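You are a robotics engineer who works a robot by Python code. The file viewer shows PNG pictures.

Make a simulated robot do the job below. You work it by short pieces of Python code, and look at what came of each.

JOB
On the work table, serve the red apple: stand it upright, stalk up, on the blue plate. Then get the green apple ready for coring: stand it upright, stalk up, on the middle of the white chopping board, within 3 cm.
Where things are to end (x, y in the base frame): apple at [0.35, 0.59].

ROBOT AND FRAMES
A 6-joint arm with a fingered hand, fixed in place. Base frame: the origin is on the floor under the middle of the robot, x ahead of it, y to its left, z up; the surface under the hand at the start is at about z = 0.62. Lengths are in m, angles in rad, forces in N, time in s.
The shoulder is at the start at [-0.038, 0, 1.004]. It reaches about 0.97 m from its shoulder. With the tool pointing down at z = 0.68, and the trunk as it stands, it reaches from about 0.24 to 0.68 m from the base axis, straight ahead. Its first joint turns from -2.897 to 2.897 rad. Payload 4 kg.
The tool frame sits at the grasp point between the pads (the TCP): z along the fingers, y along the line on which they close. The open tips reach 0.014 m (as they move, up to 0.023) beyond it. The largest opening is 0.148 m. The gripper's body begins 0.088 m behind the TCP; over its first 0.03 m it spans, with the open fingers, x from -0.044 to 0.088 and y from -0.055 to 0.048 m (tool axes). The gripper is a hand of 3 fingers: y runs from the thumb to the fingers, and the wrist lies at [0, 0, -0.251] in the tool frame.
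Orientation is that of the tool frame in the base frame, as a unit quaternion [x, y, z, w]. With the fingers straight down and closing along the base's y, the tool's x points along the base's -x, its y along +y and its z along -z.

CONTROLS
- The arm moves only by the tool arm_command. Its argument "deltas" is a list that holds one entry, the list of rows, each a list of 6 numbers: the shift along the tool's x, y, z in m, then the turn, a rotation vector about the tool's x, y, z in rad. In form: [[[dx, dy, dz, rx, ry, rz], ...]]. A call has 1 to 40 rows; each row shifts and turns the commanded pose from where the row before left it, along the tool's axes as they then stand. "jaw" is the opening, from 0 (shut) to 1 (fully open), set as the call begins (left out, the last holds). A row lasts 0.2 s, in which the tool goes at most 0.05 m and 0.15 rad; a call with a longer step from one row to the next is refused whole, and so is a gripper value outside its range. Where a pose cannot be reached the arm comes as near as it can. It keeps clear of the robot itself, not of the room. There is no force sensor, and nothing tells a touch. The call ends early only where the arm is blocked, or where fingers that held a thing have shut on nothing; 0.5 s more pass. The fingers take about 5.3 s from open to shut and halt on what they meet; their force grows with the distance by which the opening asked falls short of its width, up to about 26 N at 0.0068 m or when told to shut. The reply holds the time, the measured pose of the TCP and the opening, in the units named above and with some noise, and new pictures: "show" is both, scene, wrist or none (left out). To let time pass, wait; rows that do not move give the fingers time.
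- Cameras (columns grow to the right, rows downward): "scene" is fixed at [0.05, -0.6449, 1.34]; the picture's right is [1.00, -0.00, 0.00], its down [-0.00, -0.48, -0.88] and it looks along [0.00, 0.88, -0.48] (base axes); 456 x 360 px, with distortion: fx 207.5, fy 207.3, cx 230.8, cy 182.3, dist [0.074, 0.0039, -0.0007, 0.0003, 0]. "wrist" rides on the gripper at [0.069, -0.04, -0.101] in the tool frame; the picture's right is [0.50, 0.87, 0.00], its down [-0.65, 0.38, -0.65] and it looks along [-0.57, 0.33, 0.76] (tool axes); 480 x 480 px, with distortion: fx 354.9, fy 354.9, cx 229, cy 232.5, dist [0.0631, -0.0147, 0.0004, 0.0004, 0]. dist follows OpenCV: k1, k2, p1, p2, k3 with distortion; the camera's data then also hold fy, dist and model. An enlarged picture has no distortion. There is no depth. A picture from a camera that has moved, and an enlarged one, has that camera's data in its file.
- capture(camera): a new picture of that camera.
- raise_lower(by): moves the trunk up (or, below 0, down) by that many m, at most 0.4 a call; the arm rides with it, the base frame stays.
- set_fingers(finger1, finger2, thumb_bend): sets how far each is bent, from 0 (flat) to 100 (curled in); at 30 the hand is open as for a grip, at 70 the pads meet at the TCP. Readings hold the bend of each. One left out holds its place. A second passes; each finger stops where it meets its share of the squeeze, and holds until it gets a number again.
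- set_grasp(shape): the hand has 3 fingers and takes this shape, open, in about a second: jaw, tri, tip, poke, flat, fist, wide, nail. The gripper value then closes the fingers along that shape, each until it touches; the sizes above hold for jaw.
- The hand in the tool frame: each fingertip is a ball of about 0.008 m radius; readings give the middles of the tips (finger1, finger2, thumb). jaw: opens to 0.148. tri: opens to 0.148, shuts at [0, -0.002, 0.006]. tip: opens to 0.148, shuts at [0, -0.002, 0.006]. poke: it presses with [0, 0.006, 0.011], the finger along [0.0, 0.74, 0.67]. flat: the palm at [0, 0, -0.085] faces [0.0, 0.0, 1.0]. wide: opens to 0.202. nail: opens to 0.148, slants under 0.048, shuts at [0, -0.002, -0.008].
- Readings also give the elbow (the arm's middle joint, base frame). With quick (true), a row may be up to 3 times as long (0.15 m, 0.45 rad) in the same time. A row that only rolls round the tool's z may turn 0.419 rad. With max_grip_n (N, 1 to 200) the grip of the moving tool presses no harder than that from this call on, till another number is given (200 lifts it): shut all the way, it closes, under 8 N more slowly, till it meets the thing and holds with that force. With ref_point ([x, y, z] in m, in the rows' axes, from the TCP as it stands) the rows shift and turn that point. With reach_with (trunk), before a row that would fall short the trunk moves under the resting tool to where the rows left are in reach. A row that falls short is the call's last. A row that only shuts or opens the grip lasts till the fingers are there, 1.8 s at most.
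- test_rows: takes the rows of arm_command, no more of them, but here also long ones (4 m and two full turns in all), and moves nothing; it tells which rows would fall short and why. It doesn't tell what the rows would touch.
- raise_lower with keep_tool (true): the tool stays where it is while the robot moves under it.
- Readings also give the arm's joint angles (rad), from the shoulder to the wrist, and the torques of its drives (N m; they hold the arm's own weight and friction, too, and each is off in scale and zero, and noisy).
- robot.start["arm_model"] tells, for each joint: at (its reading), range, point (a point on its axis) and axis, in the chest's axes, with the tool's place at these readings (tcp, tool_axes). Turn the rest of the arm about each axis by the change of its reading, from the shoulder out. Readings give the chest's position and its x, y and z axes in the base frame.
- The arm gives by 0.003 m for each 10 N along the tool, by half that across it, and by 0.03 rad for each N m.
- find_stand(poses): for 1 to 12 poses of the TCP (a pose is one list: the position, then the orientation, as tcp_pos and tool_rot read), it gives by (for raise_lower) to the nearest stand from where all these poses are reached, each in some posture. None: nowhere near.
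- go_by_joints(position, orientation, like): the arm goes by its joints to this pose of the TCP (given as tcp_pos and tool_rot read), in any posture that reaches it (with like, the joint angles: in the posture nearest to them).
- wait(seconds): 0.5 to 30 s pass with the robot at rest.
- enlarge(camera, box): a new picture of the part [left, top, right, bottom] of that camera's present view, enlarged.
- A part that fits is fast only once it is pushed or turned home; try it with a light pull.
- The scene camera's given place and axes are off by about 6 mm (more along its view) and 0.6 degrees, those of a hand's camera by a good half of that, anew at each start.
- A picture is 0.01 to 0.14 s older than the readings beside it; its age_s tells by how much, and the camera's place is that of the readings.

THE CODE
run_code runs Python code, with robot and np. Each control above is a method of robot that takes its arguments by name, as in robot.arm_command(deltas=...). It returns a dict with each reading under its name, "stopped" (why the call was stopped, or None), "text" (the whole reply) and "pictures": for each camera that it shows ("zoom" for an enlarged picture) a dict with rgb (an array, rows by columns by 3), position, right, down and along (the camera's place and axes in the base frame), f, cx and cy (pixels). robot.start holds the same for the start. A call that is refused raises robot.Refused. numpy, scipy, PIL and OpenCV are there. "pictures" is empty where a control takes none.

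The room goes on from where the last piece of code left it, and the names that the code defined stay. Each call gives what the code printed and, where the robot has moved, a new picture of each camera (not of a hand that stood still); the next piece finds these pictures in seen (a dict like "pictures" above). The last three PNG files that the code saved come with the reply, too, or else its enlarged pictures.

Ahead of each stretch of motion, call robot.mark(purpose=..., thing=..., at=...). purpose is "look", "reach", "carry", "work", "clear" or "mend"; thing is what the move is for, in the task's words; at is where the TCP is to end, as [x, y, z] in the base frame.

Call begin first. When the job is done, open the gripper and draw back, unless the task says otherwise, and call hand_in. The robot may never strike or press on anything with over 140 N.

Request:
begin()

```text
The code runs in /workdir/runs/start0.
clock: 0.0
tcp_pos: [0.2213, 0.4695, 0.8678]
tool_rot: [-0.001, 1.0, -0.001, 0.0]
opening: 0.1478
shape: jaw
bend: [30.0, 30.0, 30.0]
fingertips: [[0.0707, 0.0411, 0.0052], [-0.0713, 0.0404, 0.0059], [0.0003, -0.0825, 0.0057]]
joint angles: [-1.114, 0.489, 0.0, 1.634, -0.218, 0.942, -0.335]
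joint torques: [-5.34, -18.63, 1.61, -7.16, 0.12, 0.46, 0.26]
elbow: [0.1142, 0.1891, 1.2933]
trunk travel left (down, up): [-0.153, 0.164]
chest position: [-0.0681, 0.0009, 1.0097]
chest axes: [[0.9808, 0.0, -0.195], [0.0, 1.0, 0.0], [0.195, 0.0, 0.9808]]
at 0 s; pictures: scene, wrist
```

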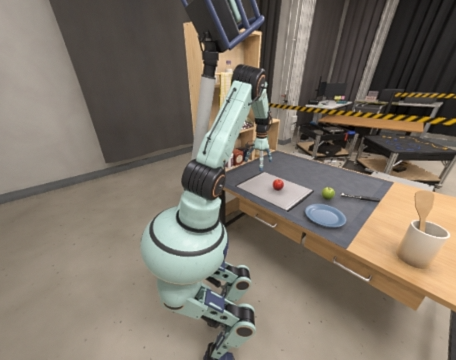

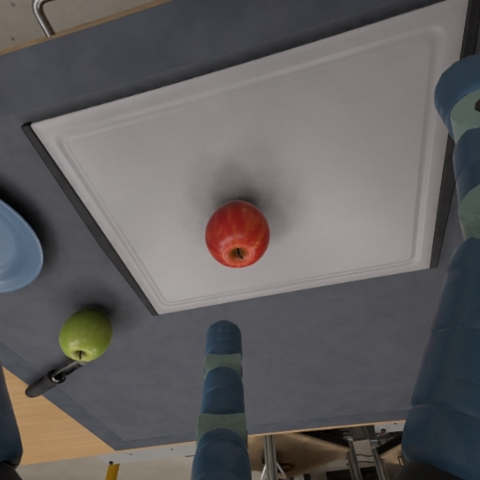

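```python
print({k:v for k,v in robot.start.items() if k not in('pictures',)})
for c,p in robot.start['pictures'].items():
    print(c,{k:v for k,v in p.items() if k!='rgb'})
z1=robot.enlarge(camera='scene',box=[230,140,390,260])
z2=robot.enlarge(camera='scene',box=[255,162,305,207])
z3=robot.enlarge(camera='scene',box=[295,175,365,235])
print({k:v for k,v in z1['pictures']['zoom'].items() if k!='rgb'}, z1['pictures']['zoom']['rgb'].shape)
```

```text
{'stopped': None, 'text': 'clock: 0.0\ntcp_pos: [0.2213, 0.4695, 0.8678]\ntool_rot: [-0.001, 1.0, -0.001, 0.0]\nopening: 0.1478\nshape: jaw\nbend: [30.0, 30.0, 30.0]\nfingertips: [[0.0707, 0.0411, 0.0052], [-0.0713, 0.0404, 0.0059], [0.0003, -0.0825, 0.0057]]\njoint angles: [-1.114, 0.489, 0.0, 1.634, -0.218, 0.942, -0.335]\njoint torques: [-5.34, -18.63, 1.61, -7.16, 0.12, 0.46, 0.26]\nelbow: [0.1142, 0.1891, 1.2933]\ntrunk travel left (down, up): [-0.153, 0.164]\nchest position: [-0.0681, 0.0009, 1.0097]\nchest axes: [[0.9808, 0.0, -0.195], [0.0, 1.0, 0.0], [0.195, 0.0, 0.9808]]', 'clock': 0.0, 'tcp_pos': [0.2213, 0.4695, 0.8678], 'tool_rot': [-0.001, 1.0, -0.001, 0.0], 'opening': 0.1478, 'shape': 'jaw', 'bend': [30.0, 30.0, 30.0], 'fingertips': [[0.0707, 0.0411, 0.0052], [-0.0713, 0.0404, 0.0059], [0.0003, -0.0825, 0.0057]], 'joint angles': [-1.114, 0.489, 0.0, 1.634, -0.218, 0.942, -0.335], 'joint torques': [-5.34, -18.63, 1.61, -7.16, 0.12, 0.46, 0.26], 'elbow': [0.1142, 0.1891, 1.2933], 'trunk travel left (down, up)': [-0.153, 0.164], 'chest position': [-0.0681, 0.0009, 1.0097], 'chest axes': [[0.9808, 0.0, -0.195], [0.0, 1.0, 0.0], [0.195, 0.0, 0.9808]], 'arm_model': {'at': [-1.11387, 0.48817, 0.0, 1.63433, -0.21852, 0.94283, -0.33475], 'range': [[-2.86234, 2.86234], [-1.46608, 2.05949], [0.0, 0.0], [0.03491, 2.56563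], [-2.86234, 2.86234], [-2.00713, 2.00713], [-3.00197, 3.00197]], 'point': [[0.03, 0.0, -0.1675], [0.03, 0.0, 0.0], [0.0532, 0.0473, 0.0992], [0.1223, 0.1877, 0.3128], [0.1726, 0.2901, 0.2872], [0.2609, 0.4697, 0.1641], [0.2746, 0.4698, 0.0954]], 'axis': [[0.0, 0.0, -1.0], [-0.8974, 0.4412, 0.0], [0.0, 0.0, 0.0], [-0.8974, 0.4412, 0.0], [0.3757, 0.7643, -0.5242], [-0.9262, 0.3287, -0.1846], [0.1955, 0.0, -0.9807]], 'slides': [False, False, False, False, False, False, False], 'tcp': [0.3099, 0.4698, -0.0818], 'tool_axes': [[-0.9807, 0.0001, -0.1955], [0.0001, 1.0, 0.0], [0.1955, 0.0, -0.9807]]}}
scene {'position': array([ 0.05  , -0.6449,  1.34  ]), 'right': array([ 1.    , -0.0029,  0.    ]), 'down': array([-0.0014, -0.4781, -0.8783]), 'along': array([ 0.0025,  0.8783, -0.4781]), 'f': 207.5, 'cx': 230.8, 'cy': 182.3, 'fy': 207.3, 'dist': array([ 0.074 ,  0.0039, -0.0007,  0.0003,  0.    ]), 'model': 'radial', 'age_s': 0.111}
wrist {'position': array([0.1523, 0.4305, 0.9697]), 'right': array([-0.5009,  0.8655,  0.    ]), 'down': array([0.6548, 0.3791, 0.6538]), 'along': array([ 0.5659,  0.3275, -0.7566]), 'f': 354.9, 'cx': 229.0, 'cy': 232.5, 'fy': 354.9, 'dist': array([ 0.0631, -0.0147,  0.0004,  0.0004,  0.    ]), 'model': 'radial', 'age_s': 0.032}
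{'position': array([ 0.05  , -0.6449,  1.34  ]), 'right': array([ 1.    , -0.0029,  0.    ]), 'down': array([-0.0014, -0.4781, -0.8783]), 'along': array([ 0.0025,  0.8783, -0.4781]), 'f': 616.4, 'cx': 2.2, 'cy': 128.0, 'age_s': 0.111} (360, 456, 3)
at 0 s; pictures: 002_zoom.png, 003_zoom.png, 004_zoom.png
```

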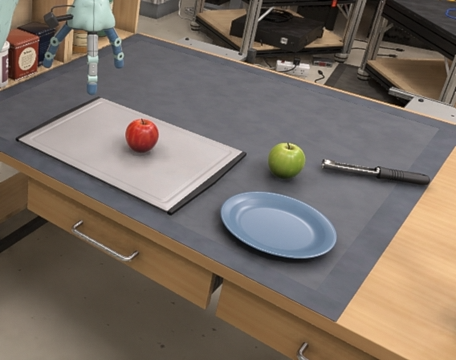

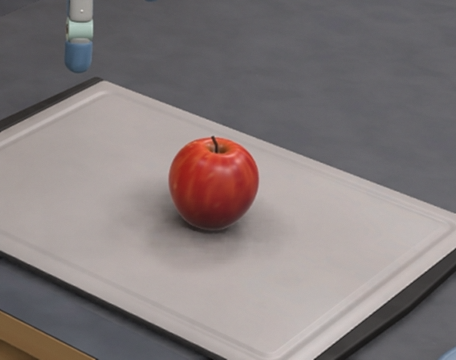

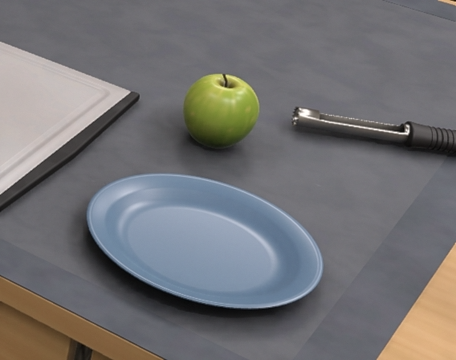

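```python
import cv2
from PIL import Image
Z={}
Z['s1']=z1['pictures']['zoom'];Z['s2']=z2['pictures']['zoom'];Z['s3']=z3['pictures']['zoom']
Z['w1']=robot.enlarge(camera='wrist',box=[187,183,287,283])['pictures']['zoom']
Z['w2']=robot.enlarge(camera='wrist',box=[35,285,135,385])['pictures']['zoom']
Z['w3']=robot.enlarge(camera='wrist',box=[0,100,240,340])['pictures']['zoom']
for k,p in Z.items(): print(k,p['f'],p['cx'],p['cy'],p['rgb'].shape,p['along'])
```

```text
s1 616.4 2.2 128.0 (360, 456, 3) [ 0.0025  0.8783 -0.4781]
s2 1662.7 -163.3 162.1 (360, 456, 3) [ 0.0025  0.8783 -0.4781]
s3 1256.2 -358.4 43.9 (360, 456, 3) [ 0.0025  0.8783 -0.4781]
w1 1705.4 201.6 237.6 (480, 480, 3) [ 0.5659  0.3275 -0.7566]
w2 1726.6 929.1 -251.1 (480, 480, 3) [ 0.5659  0.3275 -0.7566]
w3 714.9 454.5 264.7 (480, 480, 3) [ 0.5659  0.3275 -0.7566]
at 0 s; pictures: 005_zoom.png, 006_zoom.png, 007_zoom.png
```

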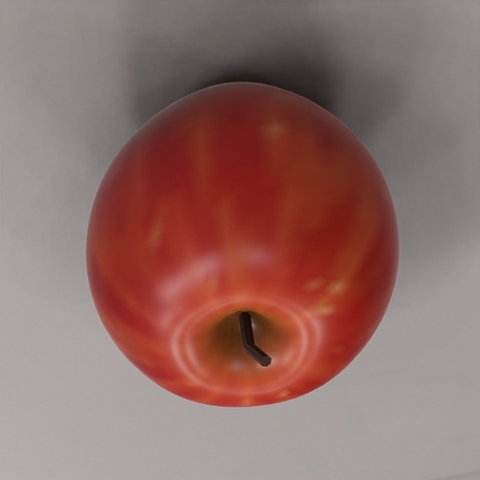

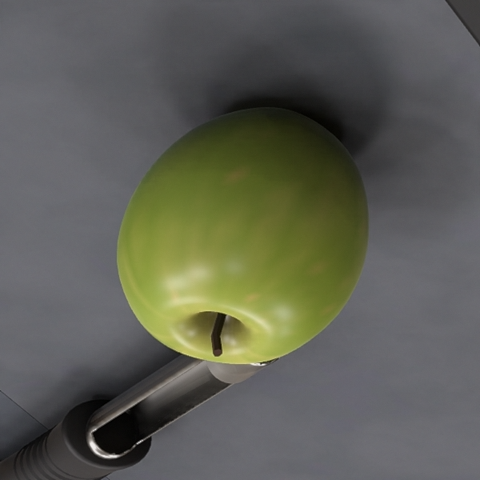

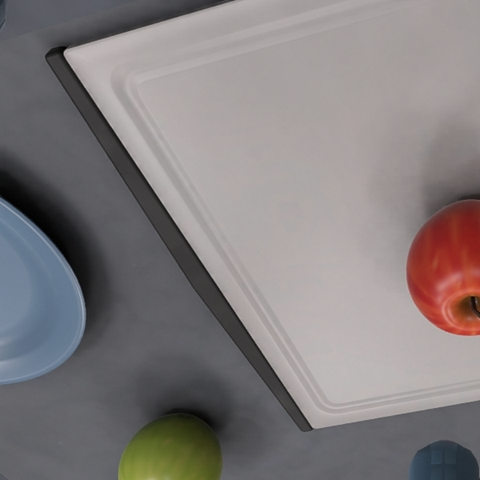

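```python
def ray(p,u,v):
    if 'dist' in p:
        K=np.array([[p['f'],0,p['cx']],[0,p.get('fy',p['f']),p['cy']],[0,0,1]])
        x,y=cv2.undistortPoints(np.array([[[u,v]]],float),K,np.array(p['dist'])).ravel()
    else:
        x,y=(u-p['cx'])/p['f'],(v-p['cy'])/p['f']
    d=x*np.array(p['right'])+y*np.array(p['down'])+np.array(p['along'])
    return np.array(p['position']),d/np.linalg.norm(d)
def tri(*rs):
    A=np.zeros((3,3));b=np.zeros(3)
    for o,d in rs:
        M=np.eye(3)-np.outer(d,d);A+=M;b+=M@o
    x=np.linalg.solve(A,b)
    return x,[float(np.linalg.norm(np.cross(x-o,d))) for o,d in rs]
def onz(r,z):
    o,d=r;return o+d*(z-o[2])/d[2]
def proj(p,X):
    d=np.array(X)-p['position'];c=np.array([d@p['right'],d@p['down'],d@p['along']])
    K=np.array([[p['f'],0,p['cx']],[0,p.get('fy',p['f']),p['cy']],[0,0,1]])
    return cv2.projectPoints(c[None],np.zeros(3),np.zeros(3),K,np.array(p.get('dist',np.zeros(5))))[0].ravel()
np.set_printoptions(precision=4,suppress=True)
S0=robot.start['pictures']['scene'];W0=robot.start['pictures']['wrist']
print('red c',tri(ray(Z['s2'],213.5,183),ray(Z['w1'],242.5,245)))
print('red stalk tip',tri(ray(Z['s2'],213,137),ray(Z['w1'],267,362)))
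print('green c',tri(ray(Z['s3'],221,111),ray(Z['w2'],243,236)))
print('green stalk tip',tri(ray(Z['s3'],224,74),ray(Z['w2'],217,353)))
print('corner near right',tri(ray(Z['s1'],167,210),ray(Z['w3'],65,49)))
print('corner far right',tri(ray(Z['s1'],243,151.5),ray(Z['w3'],314,428)))
print('corner far left',tri(ray(Z['s1'],102,98),ray(W0,430,268)))
print('corner near left',onz(ray(Z['s1'],19,139),.632),onz(ray(W0,469,-6),.632))
def contour(p,f):
    hsv=cv2.cvtColor(p['rgb'],cv2.COLOR_RGB2HSV).astype(int)
    m=f(hsv[...,0],hsv[...,1],hsv[...,2]).astype(np.uint8)
    m=cv2.morphologyEx(m,cv2.MORPH_OPEN,np.ones((3,3)))
    cs,_=cv2.findContours(m,cv2.RETR_EXTERNAL,cv2.CHAIN_APPROX_NONE)
    return max(cs,key=cv2.contourArea)[:,0].astype(float)
fr=lambda h,s,v:((h<18)|(h>165))&(s>100)&(v>25)
fg=lambda h,s,v:(h>25)&(h<55)&(s>90)&(v>25)
fb=lambda h,s,v:(h>98)&(h<115)&(s>60)&(v>100)
def cone(p,c):
    D=np.array([ray(p,*q)[1] for q in c]);n=np.linalg.lstsq(D,np.ones(len(D)),rcond=None)[0]
    return (np.array(p['position']),n/np.linalg.norm(n)),np.arccos(1/np.linalg.norm(n))
for nm,f,a,b in (('red',fr,'s2','w1'),('green',fg,'s3','w2')):
    ra,aa=cone(Z[a],contour(Z[a],f));rb,ab=cone(Z[b],contour(Z[b],f))
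    x,e=tri(ra,rb);print(nm,x,e,np.sin(aa)*np.linalg.norm(x-ra[0]),np.sin(ab)*np.linalg.norm(x-rb[0]))
pc=contour(Z['s3'],fb)
pw=contour(Z['w3'],fb);pw=pw[pw[:,0]>3]
for z in (.62,.63,.64,.65):
    P=np.array([onz(ray(Z['s3'],*q),z)[:2] for q in pc]);print(z,cv2.fitEllipse((P*1000).astype(np.float32)))
    P=np.array([onz(ray(Z['w3'],*q),z)[:2] for q in pw]);print('   w',P[::40].tolist())
```

```text
red c (array([0.3735, 0.5712, 0.6614]), [0.0053376587680218305, 0.005337658768021991])
red stalk tip (array([0.3684, 0.5731, 0.7042]), [0.005142363945684113, 0.0051423639456842606])
green c (array([0.6637, 0.4779, 0.6542]), [0.006564816373296592, 0.006564816373296385])
green stalk tip (array([0.6582, 0.4813, 0.6966]), [0.005974629274182993, 0.005974629274183295])
corner near right (array([0.3789, 0.3372, 0.6248]), [0.004379252167937372, 0.004379252167937633])
corner far right (array([0.6067, 0.5663, 0.6239]), [0.005580357099004206, 0.005580357099004418])
corner far left (array([0.3278, 0.8595, 0.6157]), [0.003985417370088124, 0.0039854173700881144])
corner near left [0.0926 0.6021 0.632 ] [0.1004 0.6151 0.632 ]
red [0.3723 0.5704 0.664 ] [0.005468226721545973, 0.0054682267215460925] 0.0365437493753585 0.03669995244200099
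green [0.6626 0.4789 0.6544] [0.00693575130547175, 0.006935751305471509] 0.03528666022247483 0.03674161604033119
0.62 ((578.0526123046875, 298.14556884765625), (172.58950805664062, 178.9556884765625), 162.66485595703125)
   w [[0.5711849364063089, 0.33132615876728155], [0.5763759747273807, 0.3419560207780774], [0.6036242688035598, 0.34727066882965596], [0.632055868073649, 0.34616100369521996], [0.6483945892820453, 0.3560029034361352], [0.6615793378797278, 0.36640515302918525], [0.6398197035232671, 0.37953509799307994], [0.5917405681874759, 0.38347661391929866], [0.555300694448914, 0.37118298274762196], [0.5279854057251901, 0.3502227999556298], [0.5110450976251927, 0.3249210384559422]]
0.63 ((570.7186279296875, 285.0476989746094), (170.19244384765625, 176.47018432617188), 162.6646728515625)
   w [[0.5592065281590596, 0.3341621279189178], [0.5642491238630003, 0.3444880190400712], [0.5907182273736611, 0.3496506897381588], [0.6183367983546427, 0.34857275652063546], [0.6342082984818724, 0.35813321789320884], [0.6470160168079597, 0.36823800538751567], [0.6258786196364134, 0.3809924872412046], [0.5791743523399644, 0.38482129181694524], [0.5437765110217216, 0.3728792085769722], [0.517242328638396, 0.35251840190142253], [0.5007864445618471, 0.3279401680397014]]
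0.64 ((563.384521484375, 271.9498291015625), (167.7953643798828, 173.9846954345703), 162.66461181640625)
   w [[0.5472281199118103, 0.336998097070554], [0.5521222729986199, 0.347020017302065], [0.5778121859437623, 0.35203071064666164], [0.6046177286356365, 0.35098450934605097], [0.6200220076816996, 0.36026353235028247], [0.6324526957361917, 0.3700708577458461], [0.61193753574956, 0.38244987648932927], [0.5666081364924529, 0.38616596971459183], [0.5322523275945295, 0.37457543440632246], [0.5064992515516018, 0.35481400384721523], [0.4905277914985016, 0.33095929762346055]]
0.65 ((556.0504150390625, 258.8520202636719), (165.39828491210938, 171.49920654296875), 162.66490173339844)
   w [[0.5352497116645609, 0.3398340662221902], [0.5399954221342396, 0.3495520155640588], [0.5649061445138635, 0.35441073155516445], [0.5908986589166301, 0.35339626217146647], [0.6058357168815267, 0.3623938468073561], [0.6178893746644236, 0.3719037101041765], [0.5979964518627064, 0.383907265737454], [0.5540419206449415, 0.3875106476122384], [0.520728144167337, 0.3762716602356727], [0.4957561744648078, 0.3571096057930079], [0.4802691384351561, 0.3339784272072197]]
at 0 s; pictures: none, as the robot has not moved
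```

```python
from scipy.spatial.transform import Rotation as Rot
from scipy.optimize import least_squares
Rdown=Rot.from_quat([0,1,0,0])
def ori(yaw=0,lean=0,az=0):
    # lean: fingers tilt outward along azimuth az
    ax=np.array([np.sin(az),-np.cos(az),0])
    return Rot.from_rotvec(ax*lean)*Rot.from_euler('z',yaw)*Rdown
def pose(p,R): return [float(v) for v in p]+[float(v) for v in R.as_quat()]
print(ori(0,.3,0).apply([0,0,1]))
red=np.array([.372,.566,.675]);gr=np.array([.66,.475,.666]);pl=np.array([.565,.28,.675]);bd=np.array([.35,.59,.675])
up=np.array([0,0,.08])
for nm,ps in (('red',[red,red+up]),('plate',[pl,pl+up]),('bd',[bd,bd+up]),('green',[gr]),('green+',[gr,gr+up]),('all',[red,red+up,pl,pl+up,bd,bd+up,gr,gr+up])):
    r=robot.find_stand(poses=[pose(p,ori()) for p in ps]);print(nm,r['text'])
for lean in (.1,.2,.3,.4,.5,.6):
    r=robot.find_stand(poses=[pose(p,ori(0,lean,.62)) for p in (gr,gr+up)]);print(lean,r['text'])
```

```text
[ 0.2955  0.     -0.9553]
red by: None
plate by: -0.1
bd by: None
green by: None
green+ by: None
all by: None
0.1 by: None
0.2 by: None
0.3 by: None
0.4 by: None
0.5 by: None
0.6 by: None
at 0 s; pictures: scene, wrist
```

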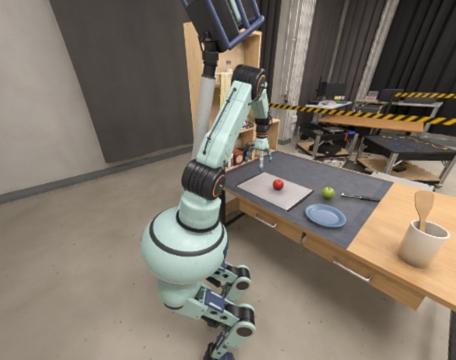

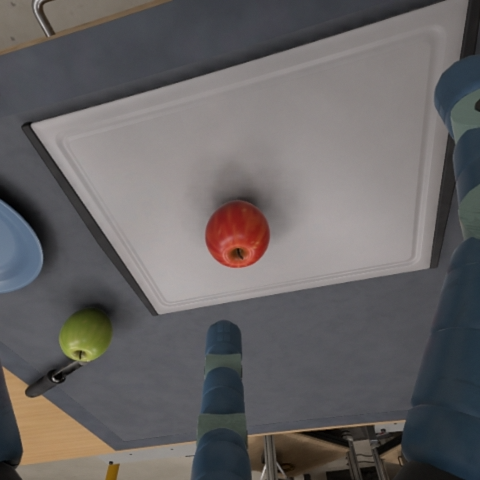

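```python
AM=robot.start['arm_model']
def fk(q,rd=robot.start,full=False):
    Rm=np.eye(3);t=np.zeros(3);pts=[]
    for i in range(7):
        ax=np.array(AM['axis'][i]);p=np.array(AM['point'][i]);pts.append(Rm@p+t)
        if np.linalg.norm(ax)<.5: continue
        Ri=Rot.from_rotvec(ax/np.linalg.norm(ax)*(q[i]-AM['at'][i])).as_matrix()
        t=t+Rm@(p-Ri@p);Rm=Rm@Ri
    C=np.array(rd['chest axes']).T;c=np.array(rd['chest position'])
    P=c+C@(Rm@np.array(AM['tcp'])+t);Rr=Rot.from_matrix(C@Rm@np.array(AM['tool_axes']).T)
    if full: return P,Rr,[c+C@p for p in pts]
    return P,Rr
q0=np.array(robot.start['joint angles']);print(fk(q0)[0],fk(q0)[1].as_quat())
idx=[0,1,3,4,5,6];rg=np.array(AM['range'])
def ik(P,R,q=q0,rd=robot.start):
    def f(x):
        qq=np.zeros(7);qq[idx]=x;p,r=fk(qq,rd);return np.r_[p-P,.3*(r*R.inv()).as_rotvec()]
    s=least_squares(f,np.clip(np.array(q)[idx],rg[idx,0]+1e-4,rg[idx,1]-1e-4),bounds=(rg[idx,0],rg[idx,1]));qq=np.zeros(7);qq[idx]=s.x
    return qq,np.linalg.norm(s.fun)
azi=lambda p:np.arctan2(p[1],p[0]+.038)
for nm,p in (('red',red),('plate',pl),('bd',bd),('gr',gr)):
    for lean in ((0,.1,.2,.3) if nm!='gr' else (.5,.6,.65,.7,.8,.9,1.0)):
        R=ori(0,lean,azi(p));q,e=ik(p,R)
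        print(nm,lean,q,round(e,4),robot.find_stand(poses=[pose(p,R)])['text'])
def rel(P0,R0,P1,R1): return [float(v) for v in np.r_[R0.inv().apply(np.array(P1)-P0),(R0.inv()*R1).as_rotvec()]]
P0=np.array(robot.start['tcp_pos']);R0=Rot.from_quat(robot.start['tool_rot'])
print(robot.test_rows(deltas=[[rel(P0,R0,red,ori())]])['text'])
for l in (.5,.6,.7): print(l,robot.test_rows(deltas=[[rel(P0,R0,gr,ori(0,l,azi(gr)))]])['text'])
```

```text
[0.2198 0.471  0.8687] [-0.      1.      0.0002  0.0001]
red 0 [-0.9338  1.2323  0.      0.6952 -0.1765  1.1027 -0.5659] 0.0 by: None
red 0.1 [-0.9328  1.1274  0.      0.9268 -0.2012  0.8784 -0.5334] 0.0 by: -0.1
red 0.2 [-0.9311  1.0557  0.      1.0981 -0.2388  0.6814 -0.493 ] 0.0 by: -0.1
red 0.3 [-0.9287  1.0039  0.      1.2377 -0.3021  0.4976 -0.4295] 0.0 by: -0.1
plate 0 [-0.4307  1.0342  0.      0.9915 -0.101   0.9396 -1.0876] 0.0 by: -0.1
plate 0.1 [-0.4301  0.9627  0.      1.1551 -0.1174  0.7481 -1.0697] 0.0 by: -0.1
plate 0.2 [-0.4291  0.9084  0.      1.2926 -0.144   0.5658 -1.043 ] 0.0 by: -0.1
plate 0.3 [-0.4277  0.8681  0.      1.4113 -0.1938  0.3891 -0.9939] 0.0 by: -0.1
bd 0 [-0.9783  1.282   0.      0.6041 -0.1781  1.1508 -0.5281] 0.0 by: None
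bd 0.1 [-0.9773  1.1615  0.      0.868  -0.2025  0.9102 -0.4933] 0.0 by: -0.1
bd 0.2 [-0.9756  1.0841  0.      1.0508 -0.239   0.7075 -0.453 ] 0.0 by: -0.1
bd 0.3 [-0.9732  1.0289  0.      1.1968 -0.2994  0.5206 -0.3919] 0.0 by: -0.1
gr 0.5 [-0.5868  1.4709  0.      0.2109 -0.1199  0.7826 -0.9584] 0.0081 by: None
gr 0.6 [-0.5846  1.338   0.      0.5288 -0.1563  0.5138 -0.9158] 0.0 by: None
gr 0.65 [-0.5831  1.2905  0.      0.6545 -0.1906  0.3867 -0.8801] 0.0 by: -0.1
gr 0.7 [-0.5816  1.2604  0.      0.7458 -0.2439  0.2769 -0.8264] 0.0 by: -0.1
gr 0.8 [-0.5781  1.2274  0.      0.8771 -0.6526  0.0892 -0.4187] 0.0 by: -0.1
gr 0.9 [-0.5747  1.2178  0.      0.9662  0.3648 -0.1158 -1.4386] 0.0 by: -0.1
gr 1.0 [-0.5706  1.2251  0.      1.0248  0.0998 -0.275  -1.1773] 0.0 by: -0.1
every row is in reach
fingertips at the last pose, as now bent (base frame): [[0.301, 0.608, 0.67], [0.443, 0.607, 0.67], [0.372, 0.484, 0.67]]
0.5 would fall short: row 1 (row 1: the arm is stretched; short by 0.013 m and 0.017 rad; the last pose is in reach with the trunk moved by -0.05 m; with reach_with the robot looks for a place from which the rows are in reach)
fingertips at the last pose, as now bent (base frame): [[0.595, 0.52, 0.645], [0.725, 0.512, 0.701], [0.666, 0.398, 0.64]]
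0.6 every row is in reach
fingertips at the last pose, as now bent (base frame): [[0.597, 0.521, 0.642], [0.722, 0.509, 0.709], [0.669, 0.399, 0.636]]
0.7 every row is in reach
fingertips at the last pose, as now bent (base frame): [[0.599, 0.523, 0.64], [0.718, 0.507, 0.715], [0.672, 0.401, 0.633]]
at 0 s; pictures: scene, wrist
```

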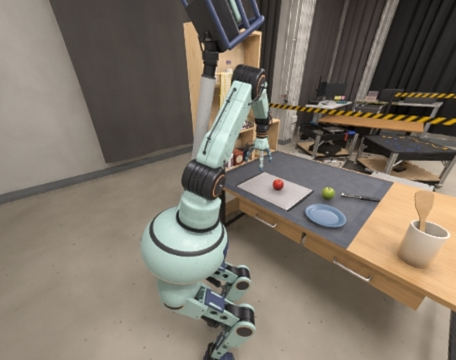

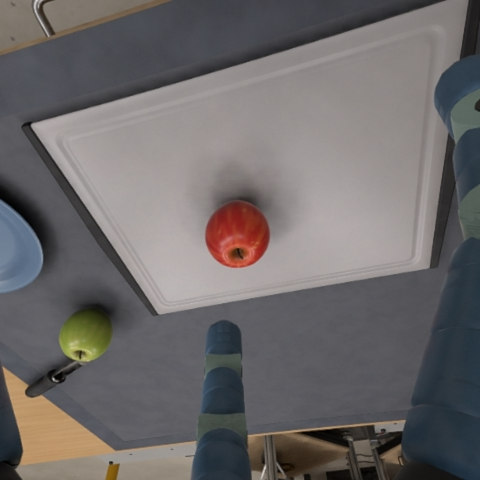

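```python
for l in (.2,.3,.35,.4,.45,.5): print(l,robot.test_rows(deltas=[[rel(P0,R0,gr,ori(0,l,azi(gr)))]])['text'].split('\n')[0])
for l in (.5,.55,.6,.65,.7,.75): print(l,'up',robot.test_rows(deltas=[[rel(P0,R0,gr+[0,0,.03],ori(0,l,azi(gr)))]])['text'].split('\n')[0])
a=robot.enlarge(camera='scene',box=[235,110,295,175])
b=robot.enlarge(camera='scene',box=[130,150,330,360])
c=robot.enlarge(camera='scene',box=[160,0,340,200])
```

```text
0.2 would fall short: row 1 (row 1: the arm is stretched; short by 0.11 m and 0.035 rad; no clear posture reaches the last pose from here; with reach_with the robot looks for a place from which the rows are in reach)
0.3 would fall short: row 1 (row 1: the arm is stretched; short by 0.08 m and 0.052 rad; no clear posture reaches the last pose from here; with reach_with the robot looks for a place from which the rows are in reach)
0.35 would fall short: row 1 (row 1: the arm is stretched; short by 0.063 m and 0.035 rad; no clear posture reaches the last pose from here; with reach_with the robot looks for a place from which the rows are in reach)
0.4 would fall short: row 1 (row 1: the arm is stretched; short by 0.047 m and 0.035 rad; no clear posture reaches the last pose from here; it does with the tool turned by [0.367, -0.384, 0.035] rad about the base axes; with reach_with the robot looks for a place from which the rows are in reach)
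0.45 would fall short: row 1 (row 1: the arm is stretched; short by 0.029 m and 0.035 rad; the last pose is in reach with the trunk moved by -0.1 m; with reach_with the robot looks for a place from which the rows are in reach)
0.5 would fall short: row 1 (row 1: the arm is stretched; short by 0.013 m and 0.017 rad; the last pose is in reach with the trunk moved by -0.05 m; with reach_with the robot looks for a place from which the rows are in reach)
0.5 up would fall short: row 1 (row 1: the arm is stretched; short by 0.006 m and 0.0 rad; the last pose is in reach with the trunk moved by -0.05 m; with reach_with the robot looks for a place from which the rows are in reach)
0.55 up every row is in reach
0.6 up every row is in reach
0.65 up every row is in reach
0.7 up every row is in reach
0.75 up every row is in reach
at 0 s; pictures: scene, wrist, 057_zoom.png, 058_zoom.png, 059_zoom.png
```

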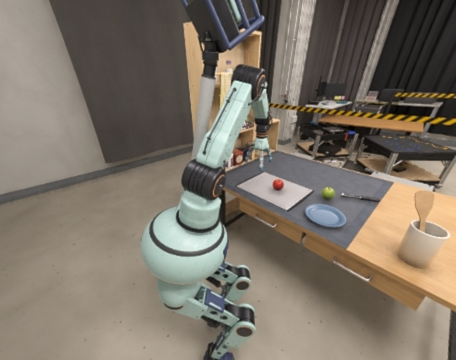

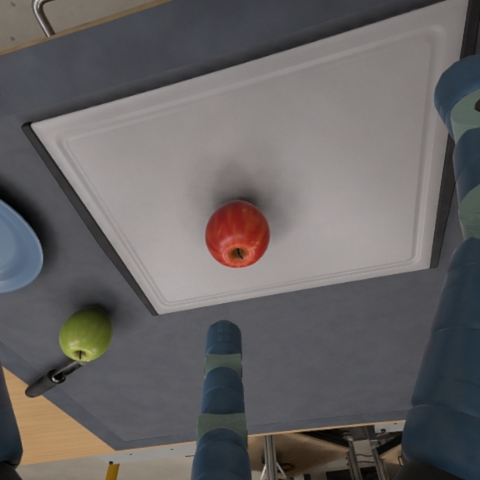

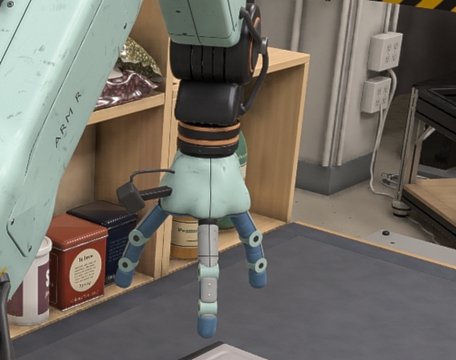

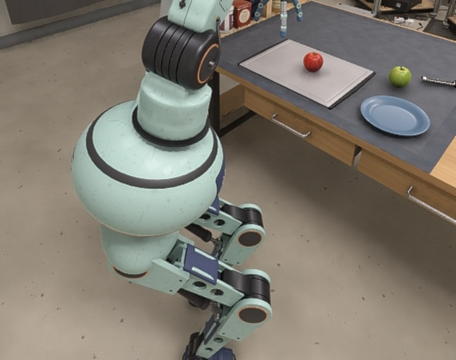

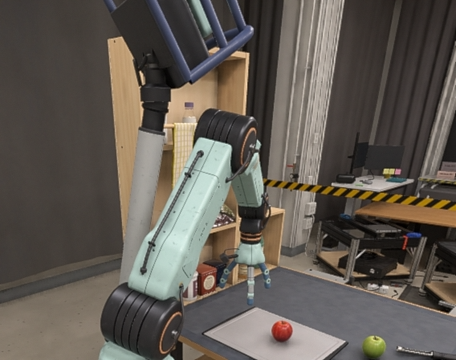

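```python
Z['shand0']=a['pictures']['zoom']
robot.mark(purpose='reach',thing='red apple',at=[0.371,0.567,0.675])
rd=robot.raise_lower(by=-0.1);print(rd['text'])
q=np.array(rd['joint angles']);print(fk(q,rd,True))
for nm,p in (('red',red),('plate',pl),('gr',gr),('bd',bd)):
    for lean in ((0,.1,.15,.2) if nm in('red','plate') else (.45,.5,.55,.6,.65)):
        R=ori(0,lean,azi(p));qq,e=ik(p,R,q,rd)
        print(nm,lean,qq,round(e,4))
```

```text
clock: 1.8
tcp_pos: [0.2211, 0.4695, 0.7697]
tool_rot: [-0.001, 1.0, -0.001, 0.001]
opening: 0.1478
shape: jaw
bend: [30.0, 30.0, 30.0]
fingertips: [[0.0707, 0.0411, 0.0052], [-0.0713, 0.0404, 0.0059], [0.0003, -0.0825, 0.0057]]
joint angles: [-1.157, 0.447, 0.0, 1.658, -0.269, 0.955, -0.267]
joint torques: [-4.54, -17.69, 1.95, -7.42, 0.08, 0.35, 0.25]
elbow: [0.1313, 0.1772, 1.1916]
trunk travel left (down, up): [-0.053, 0.264]
chest position: [-0.0507, -0.0001, 0.9037]
chest axes: [[0.9719, 0.0, -0.2353], [0.0, 1.0, 0.0], [0.2353, 0.0, 0.9719]]
(array([0.2213, 0.4699, 0.7704]), Rotation.from_matrix(array([[-1.    , -0.0002,  0.0022],
                            [-0.0002,  1.    ,  0.001 ],
                            [-0.0022,  0.001 , -1.    ]])), [array([-0.061 , -0.0001,  0.7338]), array([-0.0215, -0.0001,  0.8966]), array([0.0212, 0.0444, 0.9905]), array([0.1307, 0.1795, 1.1902]), array([0.1698, 0.2843, 1.1564]), array([0.2207, 0.4695, 1.0211]), array([0.2209, 0.4697, 0.951 ])])
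red 0 [-0.9848  0.9984  0.      0.8262 -0.2126  1.1918 -0.5194] 0.0
red 0.1 [-0.9855  0.9042  0.      1.0246 -0.2388  0.9912 -0.4859] 0.0
red 0.15 [-0.9855  0.8661  0.      1.1079 -0.2561  0.8978 -0.4668] 0.0
red 0.2 [-0.9854  0.8326  0.      1.1841 -0.2772  0.8073 -0.4445] 0.0
plate 0 [-0.4614  0.776   0.      1.1197 -0.1221  1.0356 -1.0581] 0.0
plate 0.1 [-0.4618  0.7065  0.      1.2668 -0.1403  0.8591 -1.0388] 0.0
plate 0.15 [-0.4619  0.6766  0.      1.3336 -0.1524  0.7729 -1.0265] 0.0
plate 0.2 [-0.4618  0.6496  0.      1.3966 -0.1675  0.6877 -1.0115] 0.0
gr 0.45 [-0.6229  1.207   0.      0.3676 -0.1619  0.9251 -0.9247] 0.0
gr 0.5 [-0.6219  1.106   0.      0.5952 -0.1851  0.7504 -0.8937] 0.0
gr 0.55 [-0.6208  1.0515  0.      0.7279 -0.2101  0.6236 -0.8654] 0.0
gr 0.6 [-0.6196  1.013   0.      0.8298 -0.2424  0.512  -0.8314] 0.0
gr 0.65 [-0.6182  0.984   0.      0.9139 -0.2879  0.4091 -0.7852] 0.0
bd 0.45 [-1.0265  0.7434  0.      1.4565 -0.5087  0.4047 -0.175 ] 0.0
bd 0.5 [-1.0249  0.7287  0.      1.5085 -0.6213  0.3277 -0.064 ] 0.0
bd 0.55 [-1.023   0.7169  0.      1.5571 -0.7973  0.2574  0.11  ] 0.0
bd 0.6 [-1.0209  0.7081  0.      1.6024 -1.0854  0.2005  0.3958] 0.0
bd 0.65 [-1.0185  0.7021  0.      1.6444 -1.5265  0.1704  0.8342] 0.0
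at 2 s; pictures: scene, wrist
```

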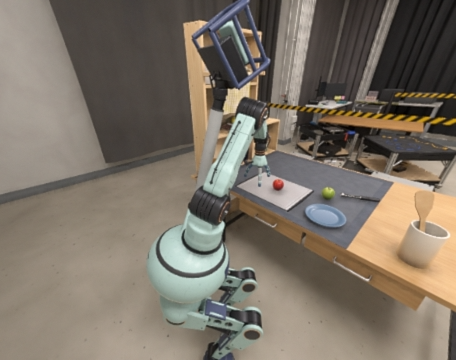

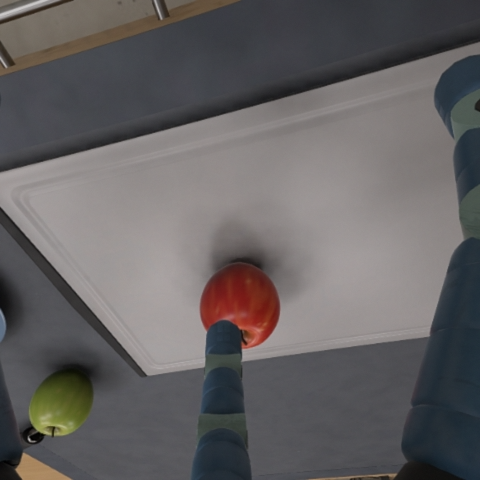

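```python
W1=seen['wrist'];S1=seen['scene']
Z['w1b']=robot.enlarge(camera='wrist',box=[185,250,295,360])['pictures']['zoom']
Z['w2b']=robot.enlarge(camera='wrist',box=[10,320,160,470])['pictures']['zoom']
Z['shand1']=robot.enlarge(camera='scene',box=[235,145,300,200])['pictures']['zoom']
rd1=rd
for k in ('w1b','w2b','shand1'): print(k,{a:b for a,b in Z[k].items() if a!='rgb'})
for r_,k in ((robot.start,'shand0'),(rd,'shand1')):
    for t in r_['fingertips']:
        X=np.array(r_['tcp_pos'])+Rot.from_quat(r_['tool_rot']).apply(t);print(k,X,proj(Z[k],X),proj(W1,X))
```

```text
w1b {'position': array([0.151 , 0.4305, 0.8703]), 'right': array([-0.5002,  0.866 ,  0.0005]), 'down': array([0.6542, 0.3775, 0.6554]), 'along': array([ 0.5673,  0.3282, -0.7553]), 'f': 1551.7, 'cx': 192.2, 'cy': -74.8, 'age_s': 0.017}
w2b {'position': array([0.151 , 0.4305, 0.8703]), 'right': array([-0.5002,  0.866 ,  0.0005]), 'down': array([0.6542, 0.3775, 0.6554]), 'along': array([ 0.5673,  0.3282, -0.7553]), 'f': 1161.0, 'cx': 700.0, 'cy': -278.2, 'age_s': 0.017}
shand1 {'position': array([ 0.05  , -0.6449,  1.34  ]), 'right': array([ 1.    , -0.0029,  0.    ]), 'down': array([-0.0014, -0.4781, -0.8783]), 'along': array([ 0.0025,  0.8783, -0.4781]), 'f': 1358.7, 'cx': -10.4, 'cy': 243.7, 'age_s': 0.096}
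shand0 [0.1505 0.5104 0.8625] [128.9261 276.0599] [940.4158 486.5875]
shand0 [0.2925 0.51   0.8618] [261.1648 276.6645] [222.8039 619.992 ]
shand0 [0.2212 0.387  0.8623] [210.0036 324.5996] [-473.2682  467.2183]
shand1 [0.1503 0.5104 0.7643] [ 91.7232 194.3598] [469.3029  95.2344]
shand1 [0.2923 0.51   0.7639] [241.2241 194.7513] [225.4316 333.2634]
shand1 [0.221  0.387  0.7642] [182.6892 257.69  ] [-23.378   93.0258]
at 2 s; pictures: 063_zoom.png, 064_zoom.png, 065_zoom.png
```

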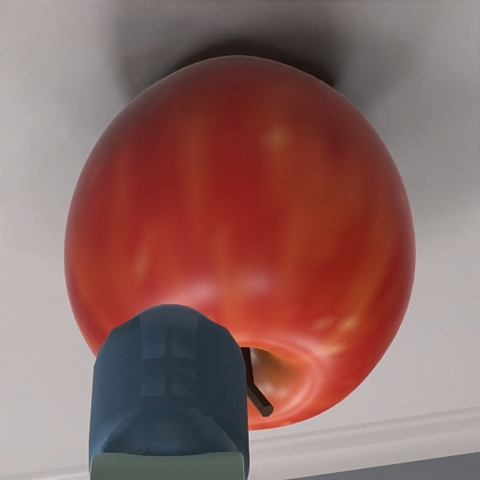

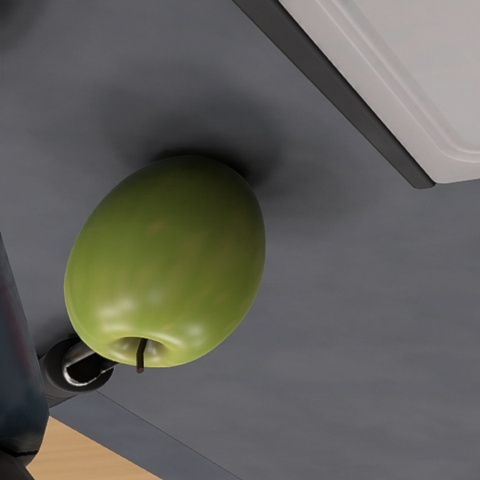

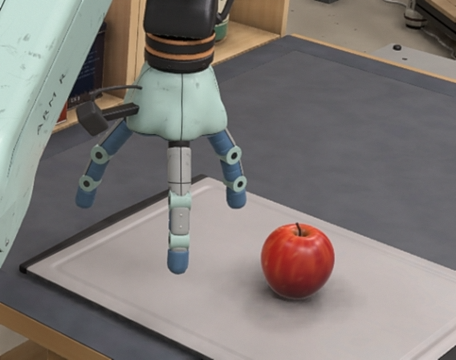

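```python
def cam_axes(p): return np.array([p['right'],p['down'],p['along']]).T
def is_scene(p): return abs(p['position'][1]+.6449)<1e-3
CAL=np.zeros(12)
def fix(p,cal=None):
    cal=CAL if cal is None else cal
    c=cal[:6] if is_scene(p) else cal[6:]
    A=cam_axes(p);B=A@Rot.from_rotvec(c[3:]).as_matrix()
    o=dict(p);o['position']=np.array(p['position'])+A@c[:3];o['right'],o['down'],o['along']=B.T
    return o
obs=[('rs',Z['s2'],213,137),('rs',Z['w1'],267,362),('rs',Z['w1b'],268,411),
('gs',Z['s3'],224,74),('gs',Z['w2'],217,353),('gs',Z['w2b'],140,371),
('c1',Z['s1'],167,210),('c1',Z['w3'],65,49),
('c2',Z['s3'],132,92),('c2',Z['w3'],314,428),('c2',Z['w2b'],437,183),
('c3',Z['s2'],104,80),('c3',W0,430,268)]
def conepix(p,f,sel=None):
    c=contour(p,f)
    if sel: c=c[sel(c)]
    (o,d),a=cone(p,c);return proj(p,o+d),a
for n,k,f,sel in (('rc','s2',fr,None),('rc','w1',fr,None),('rc','w1b',fr,lambda c:~((c[:,0]>88)&(c[:,0]<280)&(c[:,1]>295))),('gc','s3',fg,None),('gc','w2',fg,None),('gc','w2b',fg,None)):
    uv,a_=conepix(Z[k],f,sel);obs.append((n,Z[k],*uv));print(n,k,uv,a_)
known=[]
for t,uv in zip(rd1['fingertips'],((84.5,199.5),(236.5,200),(177.5,264.5))):
    known.append((np.array(rd1['tcp_pos'])+Rot.from_quat(rd1['tool_rot']).apply(t),Z['shand1'],*uv))
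def bundle():
    names=sorted({o[0] for o in obs})
    X0=np.concatenate([tri(*[ray(p,u,v) for n,p,u,v in obs if n==m])[0] for m in names])
    sg=np.array([.004,.004,.008,.007,.007,.007,.0025,.0025,.004,.004,.004,.004])
    def f(x):
        r=[x[:12]/sg]
        for n,p,u,v in obs:
            X=x[12+3*names.index(n):][:3];o,d=ray(fix(p,x[:12]),u,v);r.append(np.cross(X-o,d)/(.0015 if n[-1]=='c' or is_scene(p) else .001))
        for X,p,u,v in known:
            o,d=ray(fix(p,x[:12]),u,v);r.append(np.cross(X-o,d)/.0015)
        return np.concatenate(r)
    s=least_squares(f,np.r_[np.zeros(12),X0]);print('cost',s.cost,'cal',s.x[:12])
    return s.x[:12],{m:s.x[12+3*i:15+3*i] for i,m in enumerate(names)}
CAL,PT=bundle()
for k,v in PT.items():print(k,v)
```

```text
rc s2 [212.3941 180.8231] 0.025602292687776345
rc w1 [242.338  248.3144] 0.09147843525625073
rc w1b [240.5671 243.4161] 0.10998567675407815
gc s3 [219.4176 110.6058] 0.02430546083326824
gc w2 [246.7667 237.0874] 0.06109253626284893
gc w2b [168.7526 261.1425] 0.06395991448984778
cost 3.042333409952665 cal [ 0.0009 -0.0014  0.002   0.0025  0.0037 -0.0049 -0.0003 -0.0007  0.0018
  0.0015  0.0008  0.0023]
c1 [0.3804 0.3388 0.6282]
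c2 [0.6091 0.5674 0.6264]
c3 [0.3255 0.8456 0.6283]
gc [0.6655 0.4803 0.6565]
gs [0.6614 0.4828 0.6984]
rc [0.3738 0.5704 0.6676]
rs [0.3703 0.5732 0.7074]
at 2 s; pictures: none, as the robot has not moved
```

```python
from scipy.spatial.transform import Slerp
from scipy.interpolate import BSpline
def cur(): return np.array(rd['tcp_pos']),Rot.from_quat(rd['tool_rot'])
def plan(ctrl,R1=None,step=.035,rstep=.1,nmin=3,rspan=(0,1),start=None):
    P,R=start or cur();R1=R if R1 is None else R1
    C=np.array([P]+[np.array(c) for c in ctrl]);k=min(3,len(C)-1)
    kn=np.r_[np.zeros(k),np.linspace(0,1,len(C)-k+1),np.ones(k)]
    X=BSpline(kn,C,k)(np.linspace(0,1,400));s=np.r_[0,np.cumsum(np.linalg.norm(np.diff(X,axis=0),axis=1))]
    ang=(R.inv()*R1).magnitude()
    n=int(max(nmin,np.ceil(1.5*s[-1]/step),np.ceil(1.5*ang/rstep/(rspan[1]-rspan[0]))))
    t=np.linspace(0,1,n+1);e=3*t**2-2*t**3
    Ps=np.array([np.interp(e*s[-1],s,X[:,i]) for i in range(3)]).T
    Rs=Slerp([0,1],Rot.concatenate([R,R1]))(np.clip((e-rspan[0])/(rspan[1]-rspan[0]),0,1))
    return [rel(Ps[i],Rs[i],Ps[i+1],Rs[i+1]) for i in range(n)],Ps,Rs
def run(rows,**kw):
    global rd
    rd=robot.arm_command(deltas=[rows],**kw);print(rd['stopped'],rd['text']);return rd
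def check(rows):
    t=robot.test_rows(deltas=[rows])['text'];print(t);return t.startswith('every row')
Rred=ori(0,.1,np.radians(50));zr=Rred.apply([0,0,1])
Gred=PT['rc']-zr*.011
rows,Ps,Rs=plan([[.33,.54,.77],Gred-zr*.06],Rred)
print(len(rows),Gred)
if check(rows):
    robot.mark(purpose='reach',thing='red apple',at=Gred.tolist())
    run(rows,jaw=.78)
```

```text
8 [0.3731 0.5695 0.6785]
every row is in reach
fingertips at the last pose, as now bent (base frame): [[0.298, 0.607, 0.73], [0.44, 0.606, 0.739], [0.369, 0.484, 0.725]]
None clock: 3.7
tcp_pos: [0.37, 0.5645, 0.7371]
tool_rot: [-0.001, 0.999, 0.038, 0.031]
opening: 0.1148
shape: jaw
bend: [39.0, 39.0, 40.0]
fingertips: [[0.056, 0.0332, 0.0065], [-0.0566, 0.0328, 0.0056], [-0.0002, -0.0655, 0.0067]]
joint angles: [-1.007, 0.826, 0.0, 0.998, -0.236, 1.101, -0.49]
joint torques: [-7.26, -24.14, 0.99, -8.09, -0.03, 0.25, 0.34]
elbow: [0.1881, 0.2524, 1.0754]
joints allow a turn about the tool's z of: [3.491, -2.443]
trunk travel left (down, up): [-0.053, 0.264]
chest position: [-0.0506, -0.0001, 0.9037]
chest axes: [[0.9719, 0.0, -0.2354], [0.0, 1.0, 0.0], [0.2354, 0.0, 0.9719]]
at 4 s; pictures: scene, wrist
```

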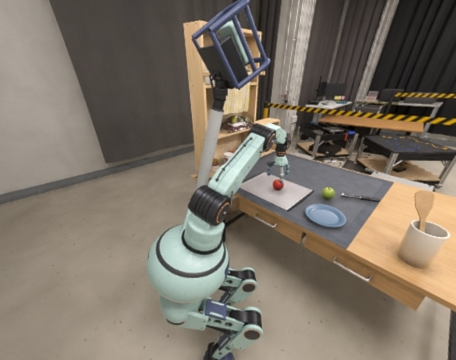

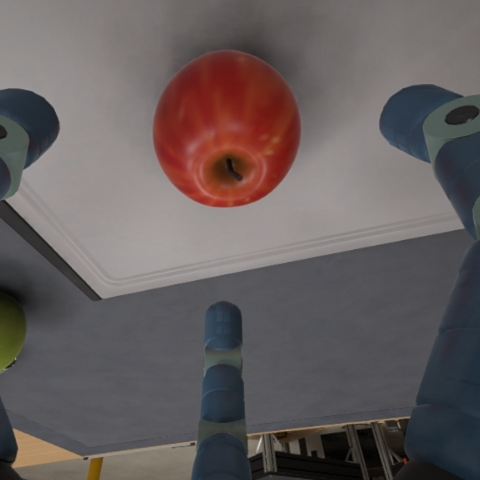

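```python
W2=seen['wrist'];rd2=rd
uv,a_=conepix(W2,fr);print(uv,a_,proj(fix(W2),PT['rc']),proj(fix(W2),PT['rs']),proj(fix(W2),PT['c2']))
obs+= [('rc',W2,*uv),('rs',W2,240,178),('c2',W2,103,298.5)]
CAL,PT=bundle()
for k,v in PT.items():print(k,v)
print('radius',np.sin(a_)*np.linalg.norm(PT['rc']-fix(W2)['position']))
Z['shand2']=robot.enlarge(camera='scene',box=[250,150,310,200])['pictures']['zoom']
for t in rd['fingertips']:
    X=np.array(rd['tcp_pos'])+Rot.from_quat(rd['tool_rot']).apply(t);print(X,proj(fix(Z['shand2']),X),proj(fix(W2),X))
```

```text
[226.4765 134.5207] 0.1945356795125214 [230.4701 133.3109] [244.178  179.3732] [105.2022 297.942 ]
cost 4.820098914556066 cal [ 0.0004 -0.0012  0.0021  0.0028  0.0041 -0.0039  0.     -0.001   0.0014
  0.0015 -0.003   0.0041]
c1 [0.3796 0.3375 0.6288]
c2 [0.6078 0.5645 0.6279]
c3 [0.3252 0.8409 0.6308]
gc [0.6644 0.4778 0.6574]
gs [0.6603 0.4805 0.6992]
rc [0.3737 0.5686 0.6683]
rs [0.3697 0.5712 0.7082]
radius 0.035867976162340866
[0.3144 0.5981 0.7297] [152.0561 175.2547] [414.5336 126.5413]
[0.4267 0.5976 0.7375] [274.5223 168.1965] [230.7932 318.5298]
[0.3709 0.4997 0.7255] [235.4913 229.8716] [ 44.5949 126.608 ]
at 4 s; pictures: 069_zoom.png
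```

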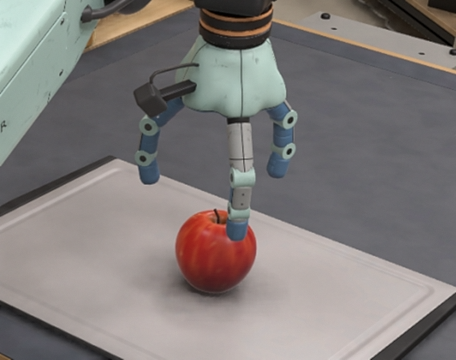

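```python
for t,uv in zip(rd['fingertips'],((404,124),(223.5,320),(35,125))):
    known.append((np.array(rd['tcp_pos'])+Rot.from_quat(rd['tool_rot']).apply(t),W2,*uv))
for t,uv in zip(rd['fingertips'],((150.5,176),(276.5,169.5),(236.5,231))):
    known.append((np.array(rd['tcp_pos'])+Rot.from_quat(rd['tool_rot']).apply(t),Z['shand2'],*uv))
CAL,PT=bundle()
for k,v in PT.items():print(k,v)
Gred=PT['rc']-zr*.003
assert np.linalg.norm(Gred-[.373,.57,.671])<.006
rows,Ps,Rs=plan([Gred],Rred,step=.022)
robot.mark(purpose='reach',thing='red apple',at=Gred.tolist())
run(rows,jaw=.66,show='wrist');W3=rd['pictures']['wrist'];rd3=rd
run([[0]*6],jaw=0,max_grip_n=10)
```

```text
cost 7.448925291207277 cal [ 0.0009 -0.0007  0.0054  0.0034  0.004  -0.005   0.0027 -0.0007  0.0022
  0.001  -0.0029  0.0041]
c1 [0.3797 0.3401 0.6279]
c2 [0.6079 0.5674 0.6273]
c3 [0.3255 0.8455 0.6291]
gc [0.6644 0.4807 0.657 ]
gs [0.6604 0.4833 0.6988]
rc [0.3738 0.5717 0.6673]
rs [0.3697 0.5743 0.7073]
None clock: 5.3
tcp_pos: [0.3723, 0.5725, 0.6713]
tool_rot: [0.004, 0.999, 0.038, 0.031]
opening: 0.0969
shape: jaw
bend: [44.0, 44.0, 44.0]
fingertips: [[0.0491, 0.0287, 0.0053], [-0.0489, 0.0281, 0.0061], [-0.0002, -0.0571, 0.0058]]
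joint angles: [-0.991, 0.93, 0.0, 0.986, -0.246, 1.007, -0.473]
joint torques: [-7.85, -24.02, 1.38, -8.47, -0.05, 0.37, 0.26]
elbow: [0.1959, 0.2693, 1.043]
joints allow a turn about the tool's z of: [3.491, -2.443]
trunk travel left (down, up): [-0.053, 0.264]
chest position: [-0.0506, -0.0001, 0.9037]
chest axes: [[0.9719, 0.0, -0.2354], [0.0, 1.0, 0.0], [0.2354, 0.0, 0.9719]]
None clock: 7.1
tcp_pos: [0.3724, 0.5717, 0.6702]
tool_rot: [0.004, 0.999, 0.038, 0.031]
opening: 0.0667
shape: jaw
bend: [53.0, 51.0, 52.0]
fingertips: [[0.0348, 0.0199, 0.005], [-0.0372, 0.022, 0.0064], [-0.0003, -0.041, 0.0056]]
joint angles: [-0.991, 0.93, 0.0, 0.986, -0.246, 1.007, -0.473]
joint torques: [-7.88, -24.79, 1.22, -8.12, 0.04, 0.18, 0.37]
elbow: [0.1959, 0.2693, 1.043]
joints allow a turn about the tool's z of: [3.491, -2.443]
trunk travel left (down, up): [-0.053, 0.264]
chest position: [-0.0506, -0.0, 0.9037]
chest axes: [[0.9719, 0.0, -0.2354], [0.0, 1.0, -0.0001], [0.2354, 0.0001, 0.9719]]
at 7 s; pictures: scene, wrist
```

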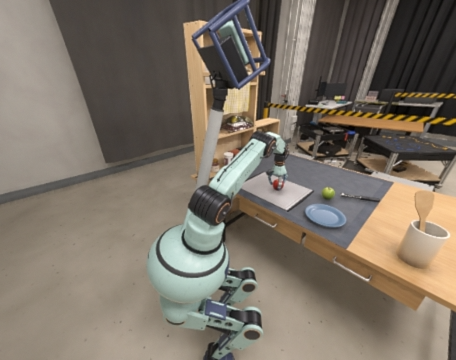

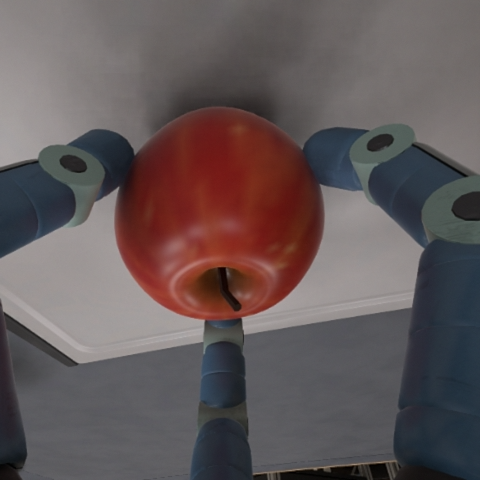

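```python
W4=seen['wrist'];rd4=rd
Z['pl']=robot.enlarge(camera='scene',box=[299,194,353,236])['pictures']['zoom']
pc=cv2.convexHull(contour(Z['pl'],fb).astype(np.float32))[:,0]
pw=cv2.convexHull(contour(Z['w3'],fb).astype(np.float32))[:,0];pw=pw[pw[:,0]>3]
def circ(P):
    s=np.linalg.lstsq(np.c_[2*P,np.ones(len(P))],(P**2).sum(1),rcond=None)[0];r=np.sqrt(s[2]+s[0]**2+s[1]**2)
    return s[:2],r,np.std(np.linalg.norm(P-s[:2],axis=1))
for z in (.63,.635,.64,.645):
    P=np.array([onz(ray(fix(Z['pl']),*q),z)[:2] for q in pc]);c_,r_,e_=circ(P)
    Q=np.array([onz(ray(fix(Z['w3']),*q),z)[:2] for q in pw]);d=np.linalg.norm(Q-c_,axis=1)-r_
    print(z,c_,r_,e_,'wrist',d.mean(),d.std(),circ(Q))
Image.fromarray(cv2.resize(Z['pl']['rgb'],None,fx=2,fy=2,interpolation=cv2.INTER_CUBIC)).save('pl.png')
Image.fromarray(np.hstack([W3['rgb'],W4['rgb']])).save('cmp.png')
Z['edge']=robot.enlarge(camera='scene',box=[278,183,318,215])['pictures']['zoom']
Image.fromarray(cv2.resize(Z['edge']['rgb'],None,fx=2,fy=2,interpolation=cv2.INTER_CUBIC)).save('edge.png')
```

```text
0.63 [0.5782 0.2999] 0.09738765635592297 0.0017273061436991705 wrist -0.009509818253845526 0.005549028379399529 (array([0.5835, 0.2998]), np.float64(0.08855516459177398), np.float64(0.004741258693080563))
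0.635 [0.5745 0.2932] 0.09669989804916922 0.0017151077892763123 wrist -0.003191124032689629 0.0049651316710710115 (array([0.5771, 0.3018]), np.float64(0.08724335251239654), np.float64(0.0046710240494694305))
0.64 [0.5708 0.2866] 0.09601213974241021 0.0017029094348534374 wrist 0.003435135601802033 0.004926422840787059 (array([0.5708, 0.3038]), np.float64(0.08593154043302134), np.float64(0.0046007894058581605))
0.645 [0.567  0.2799] 0.09532438143565386 0.0016907110804305753 wrist 0.010327121226660513 0.0052465917601691135 (array([0.5644, 0.3057]), np.float64(0.08461972835364423), np.float64(0.0045305547622470025))
at 7 s; pictures: pl.png, cmp.png, edge.png
```

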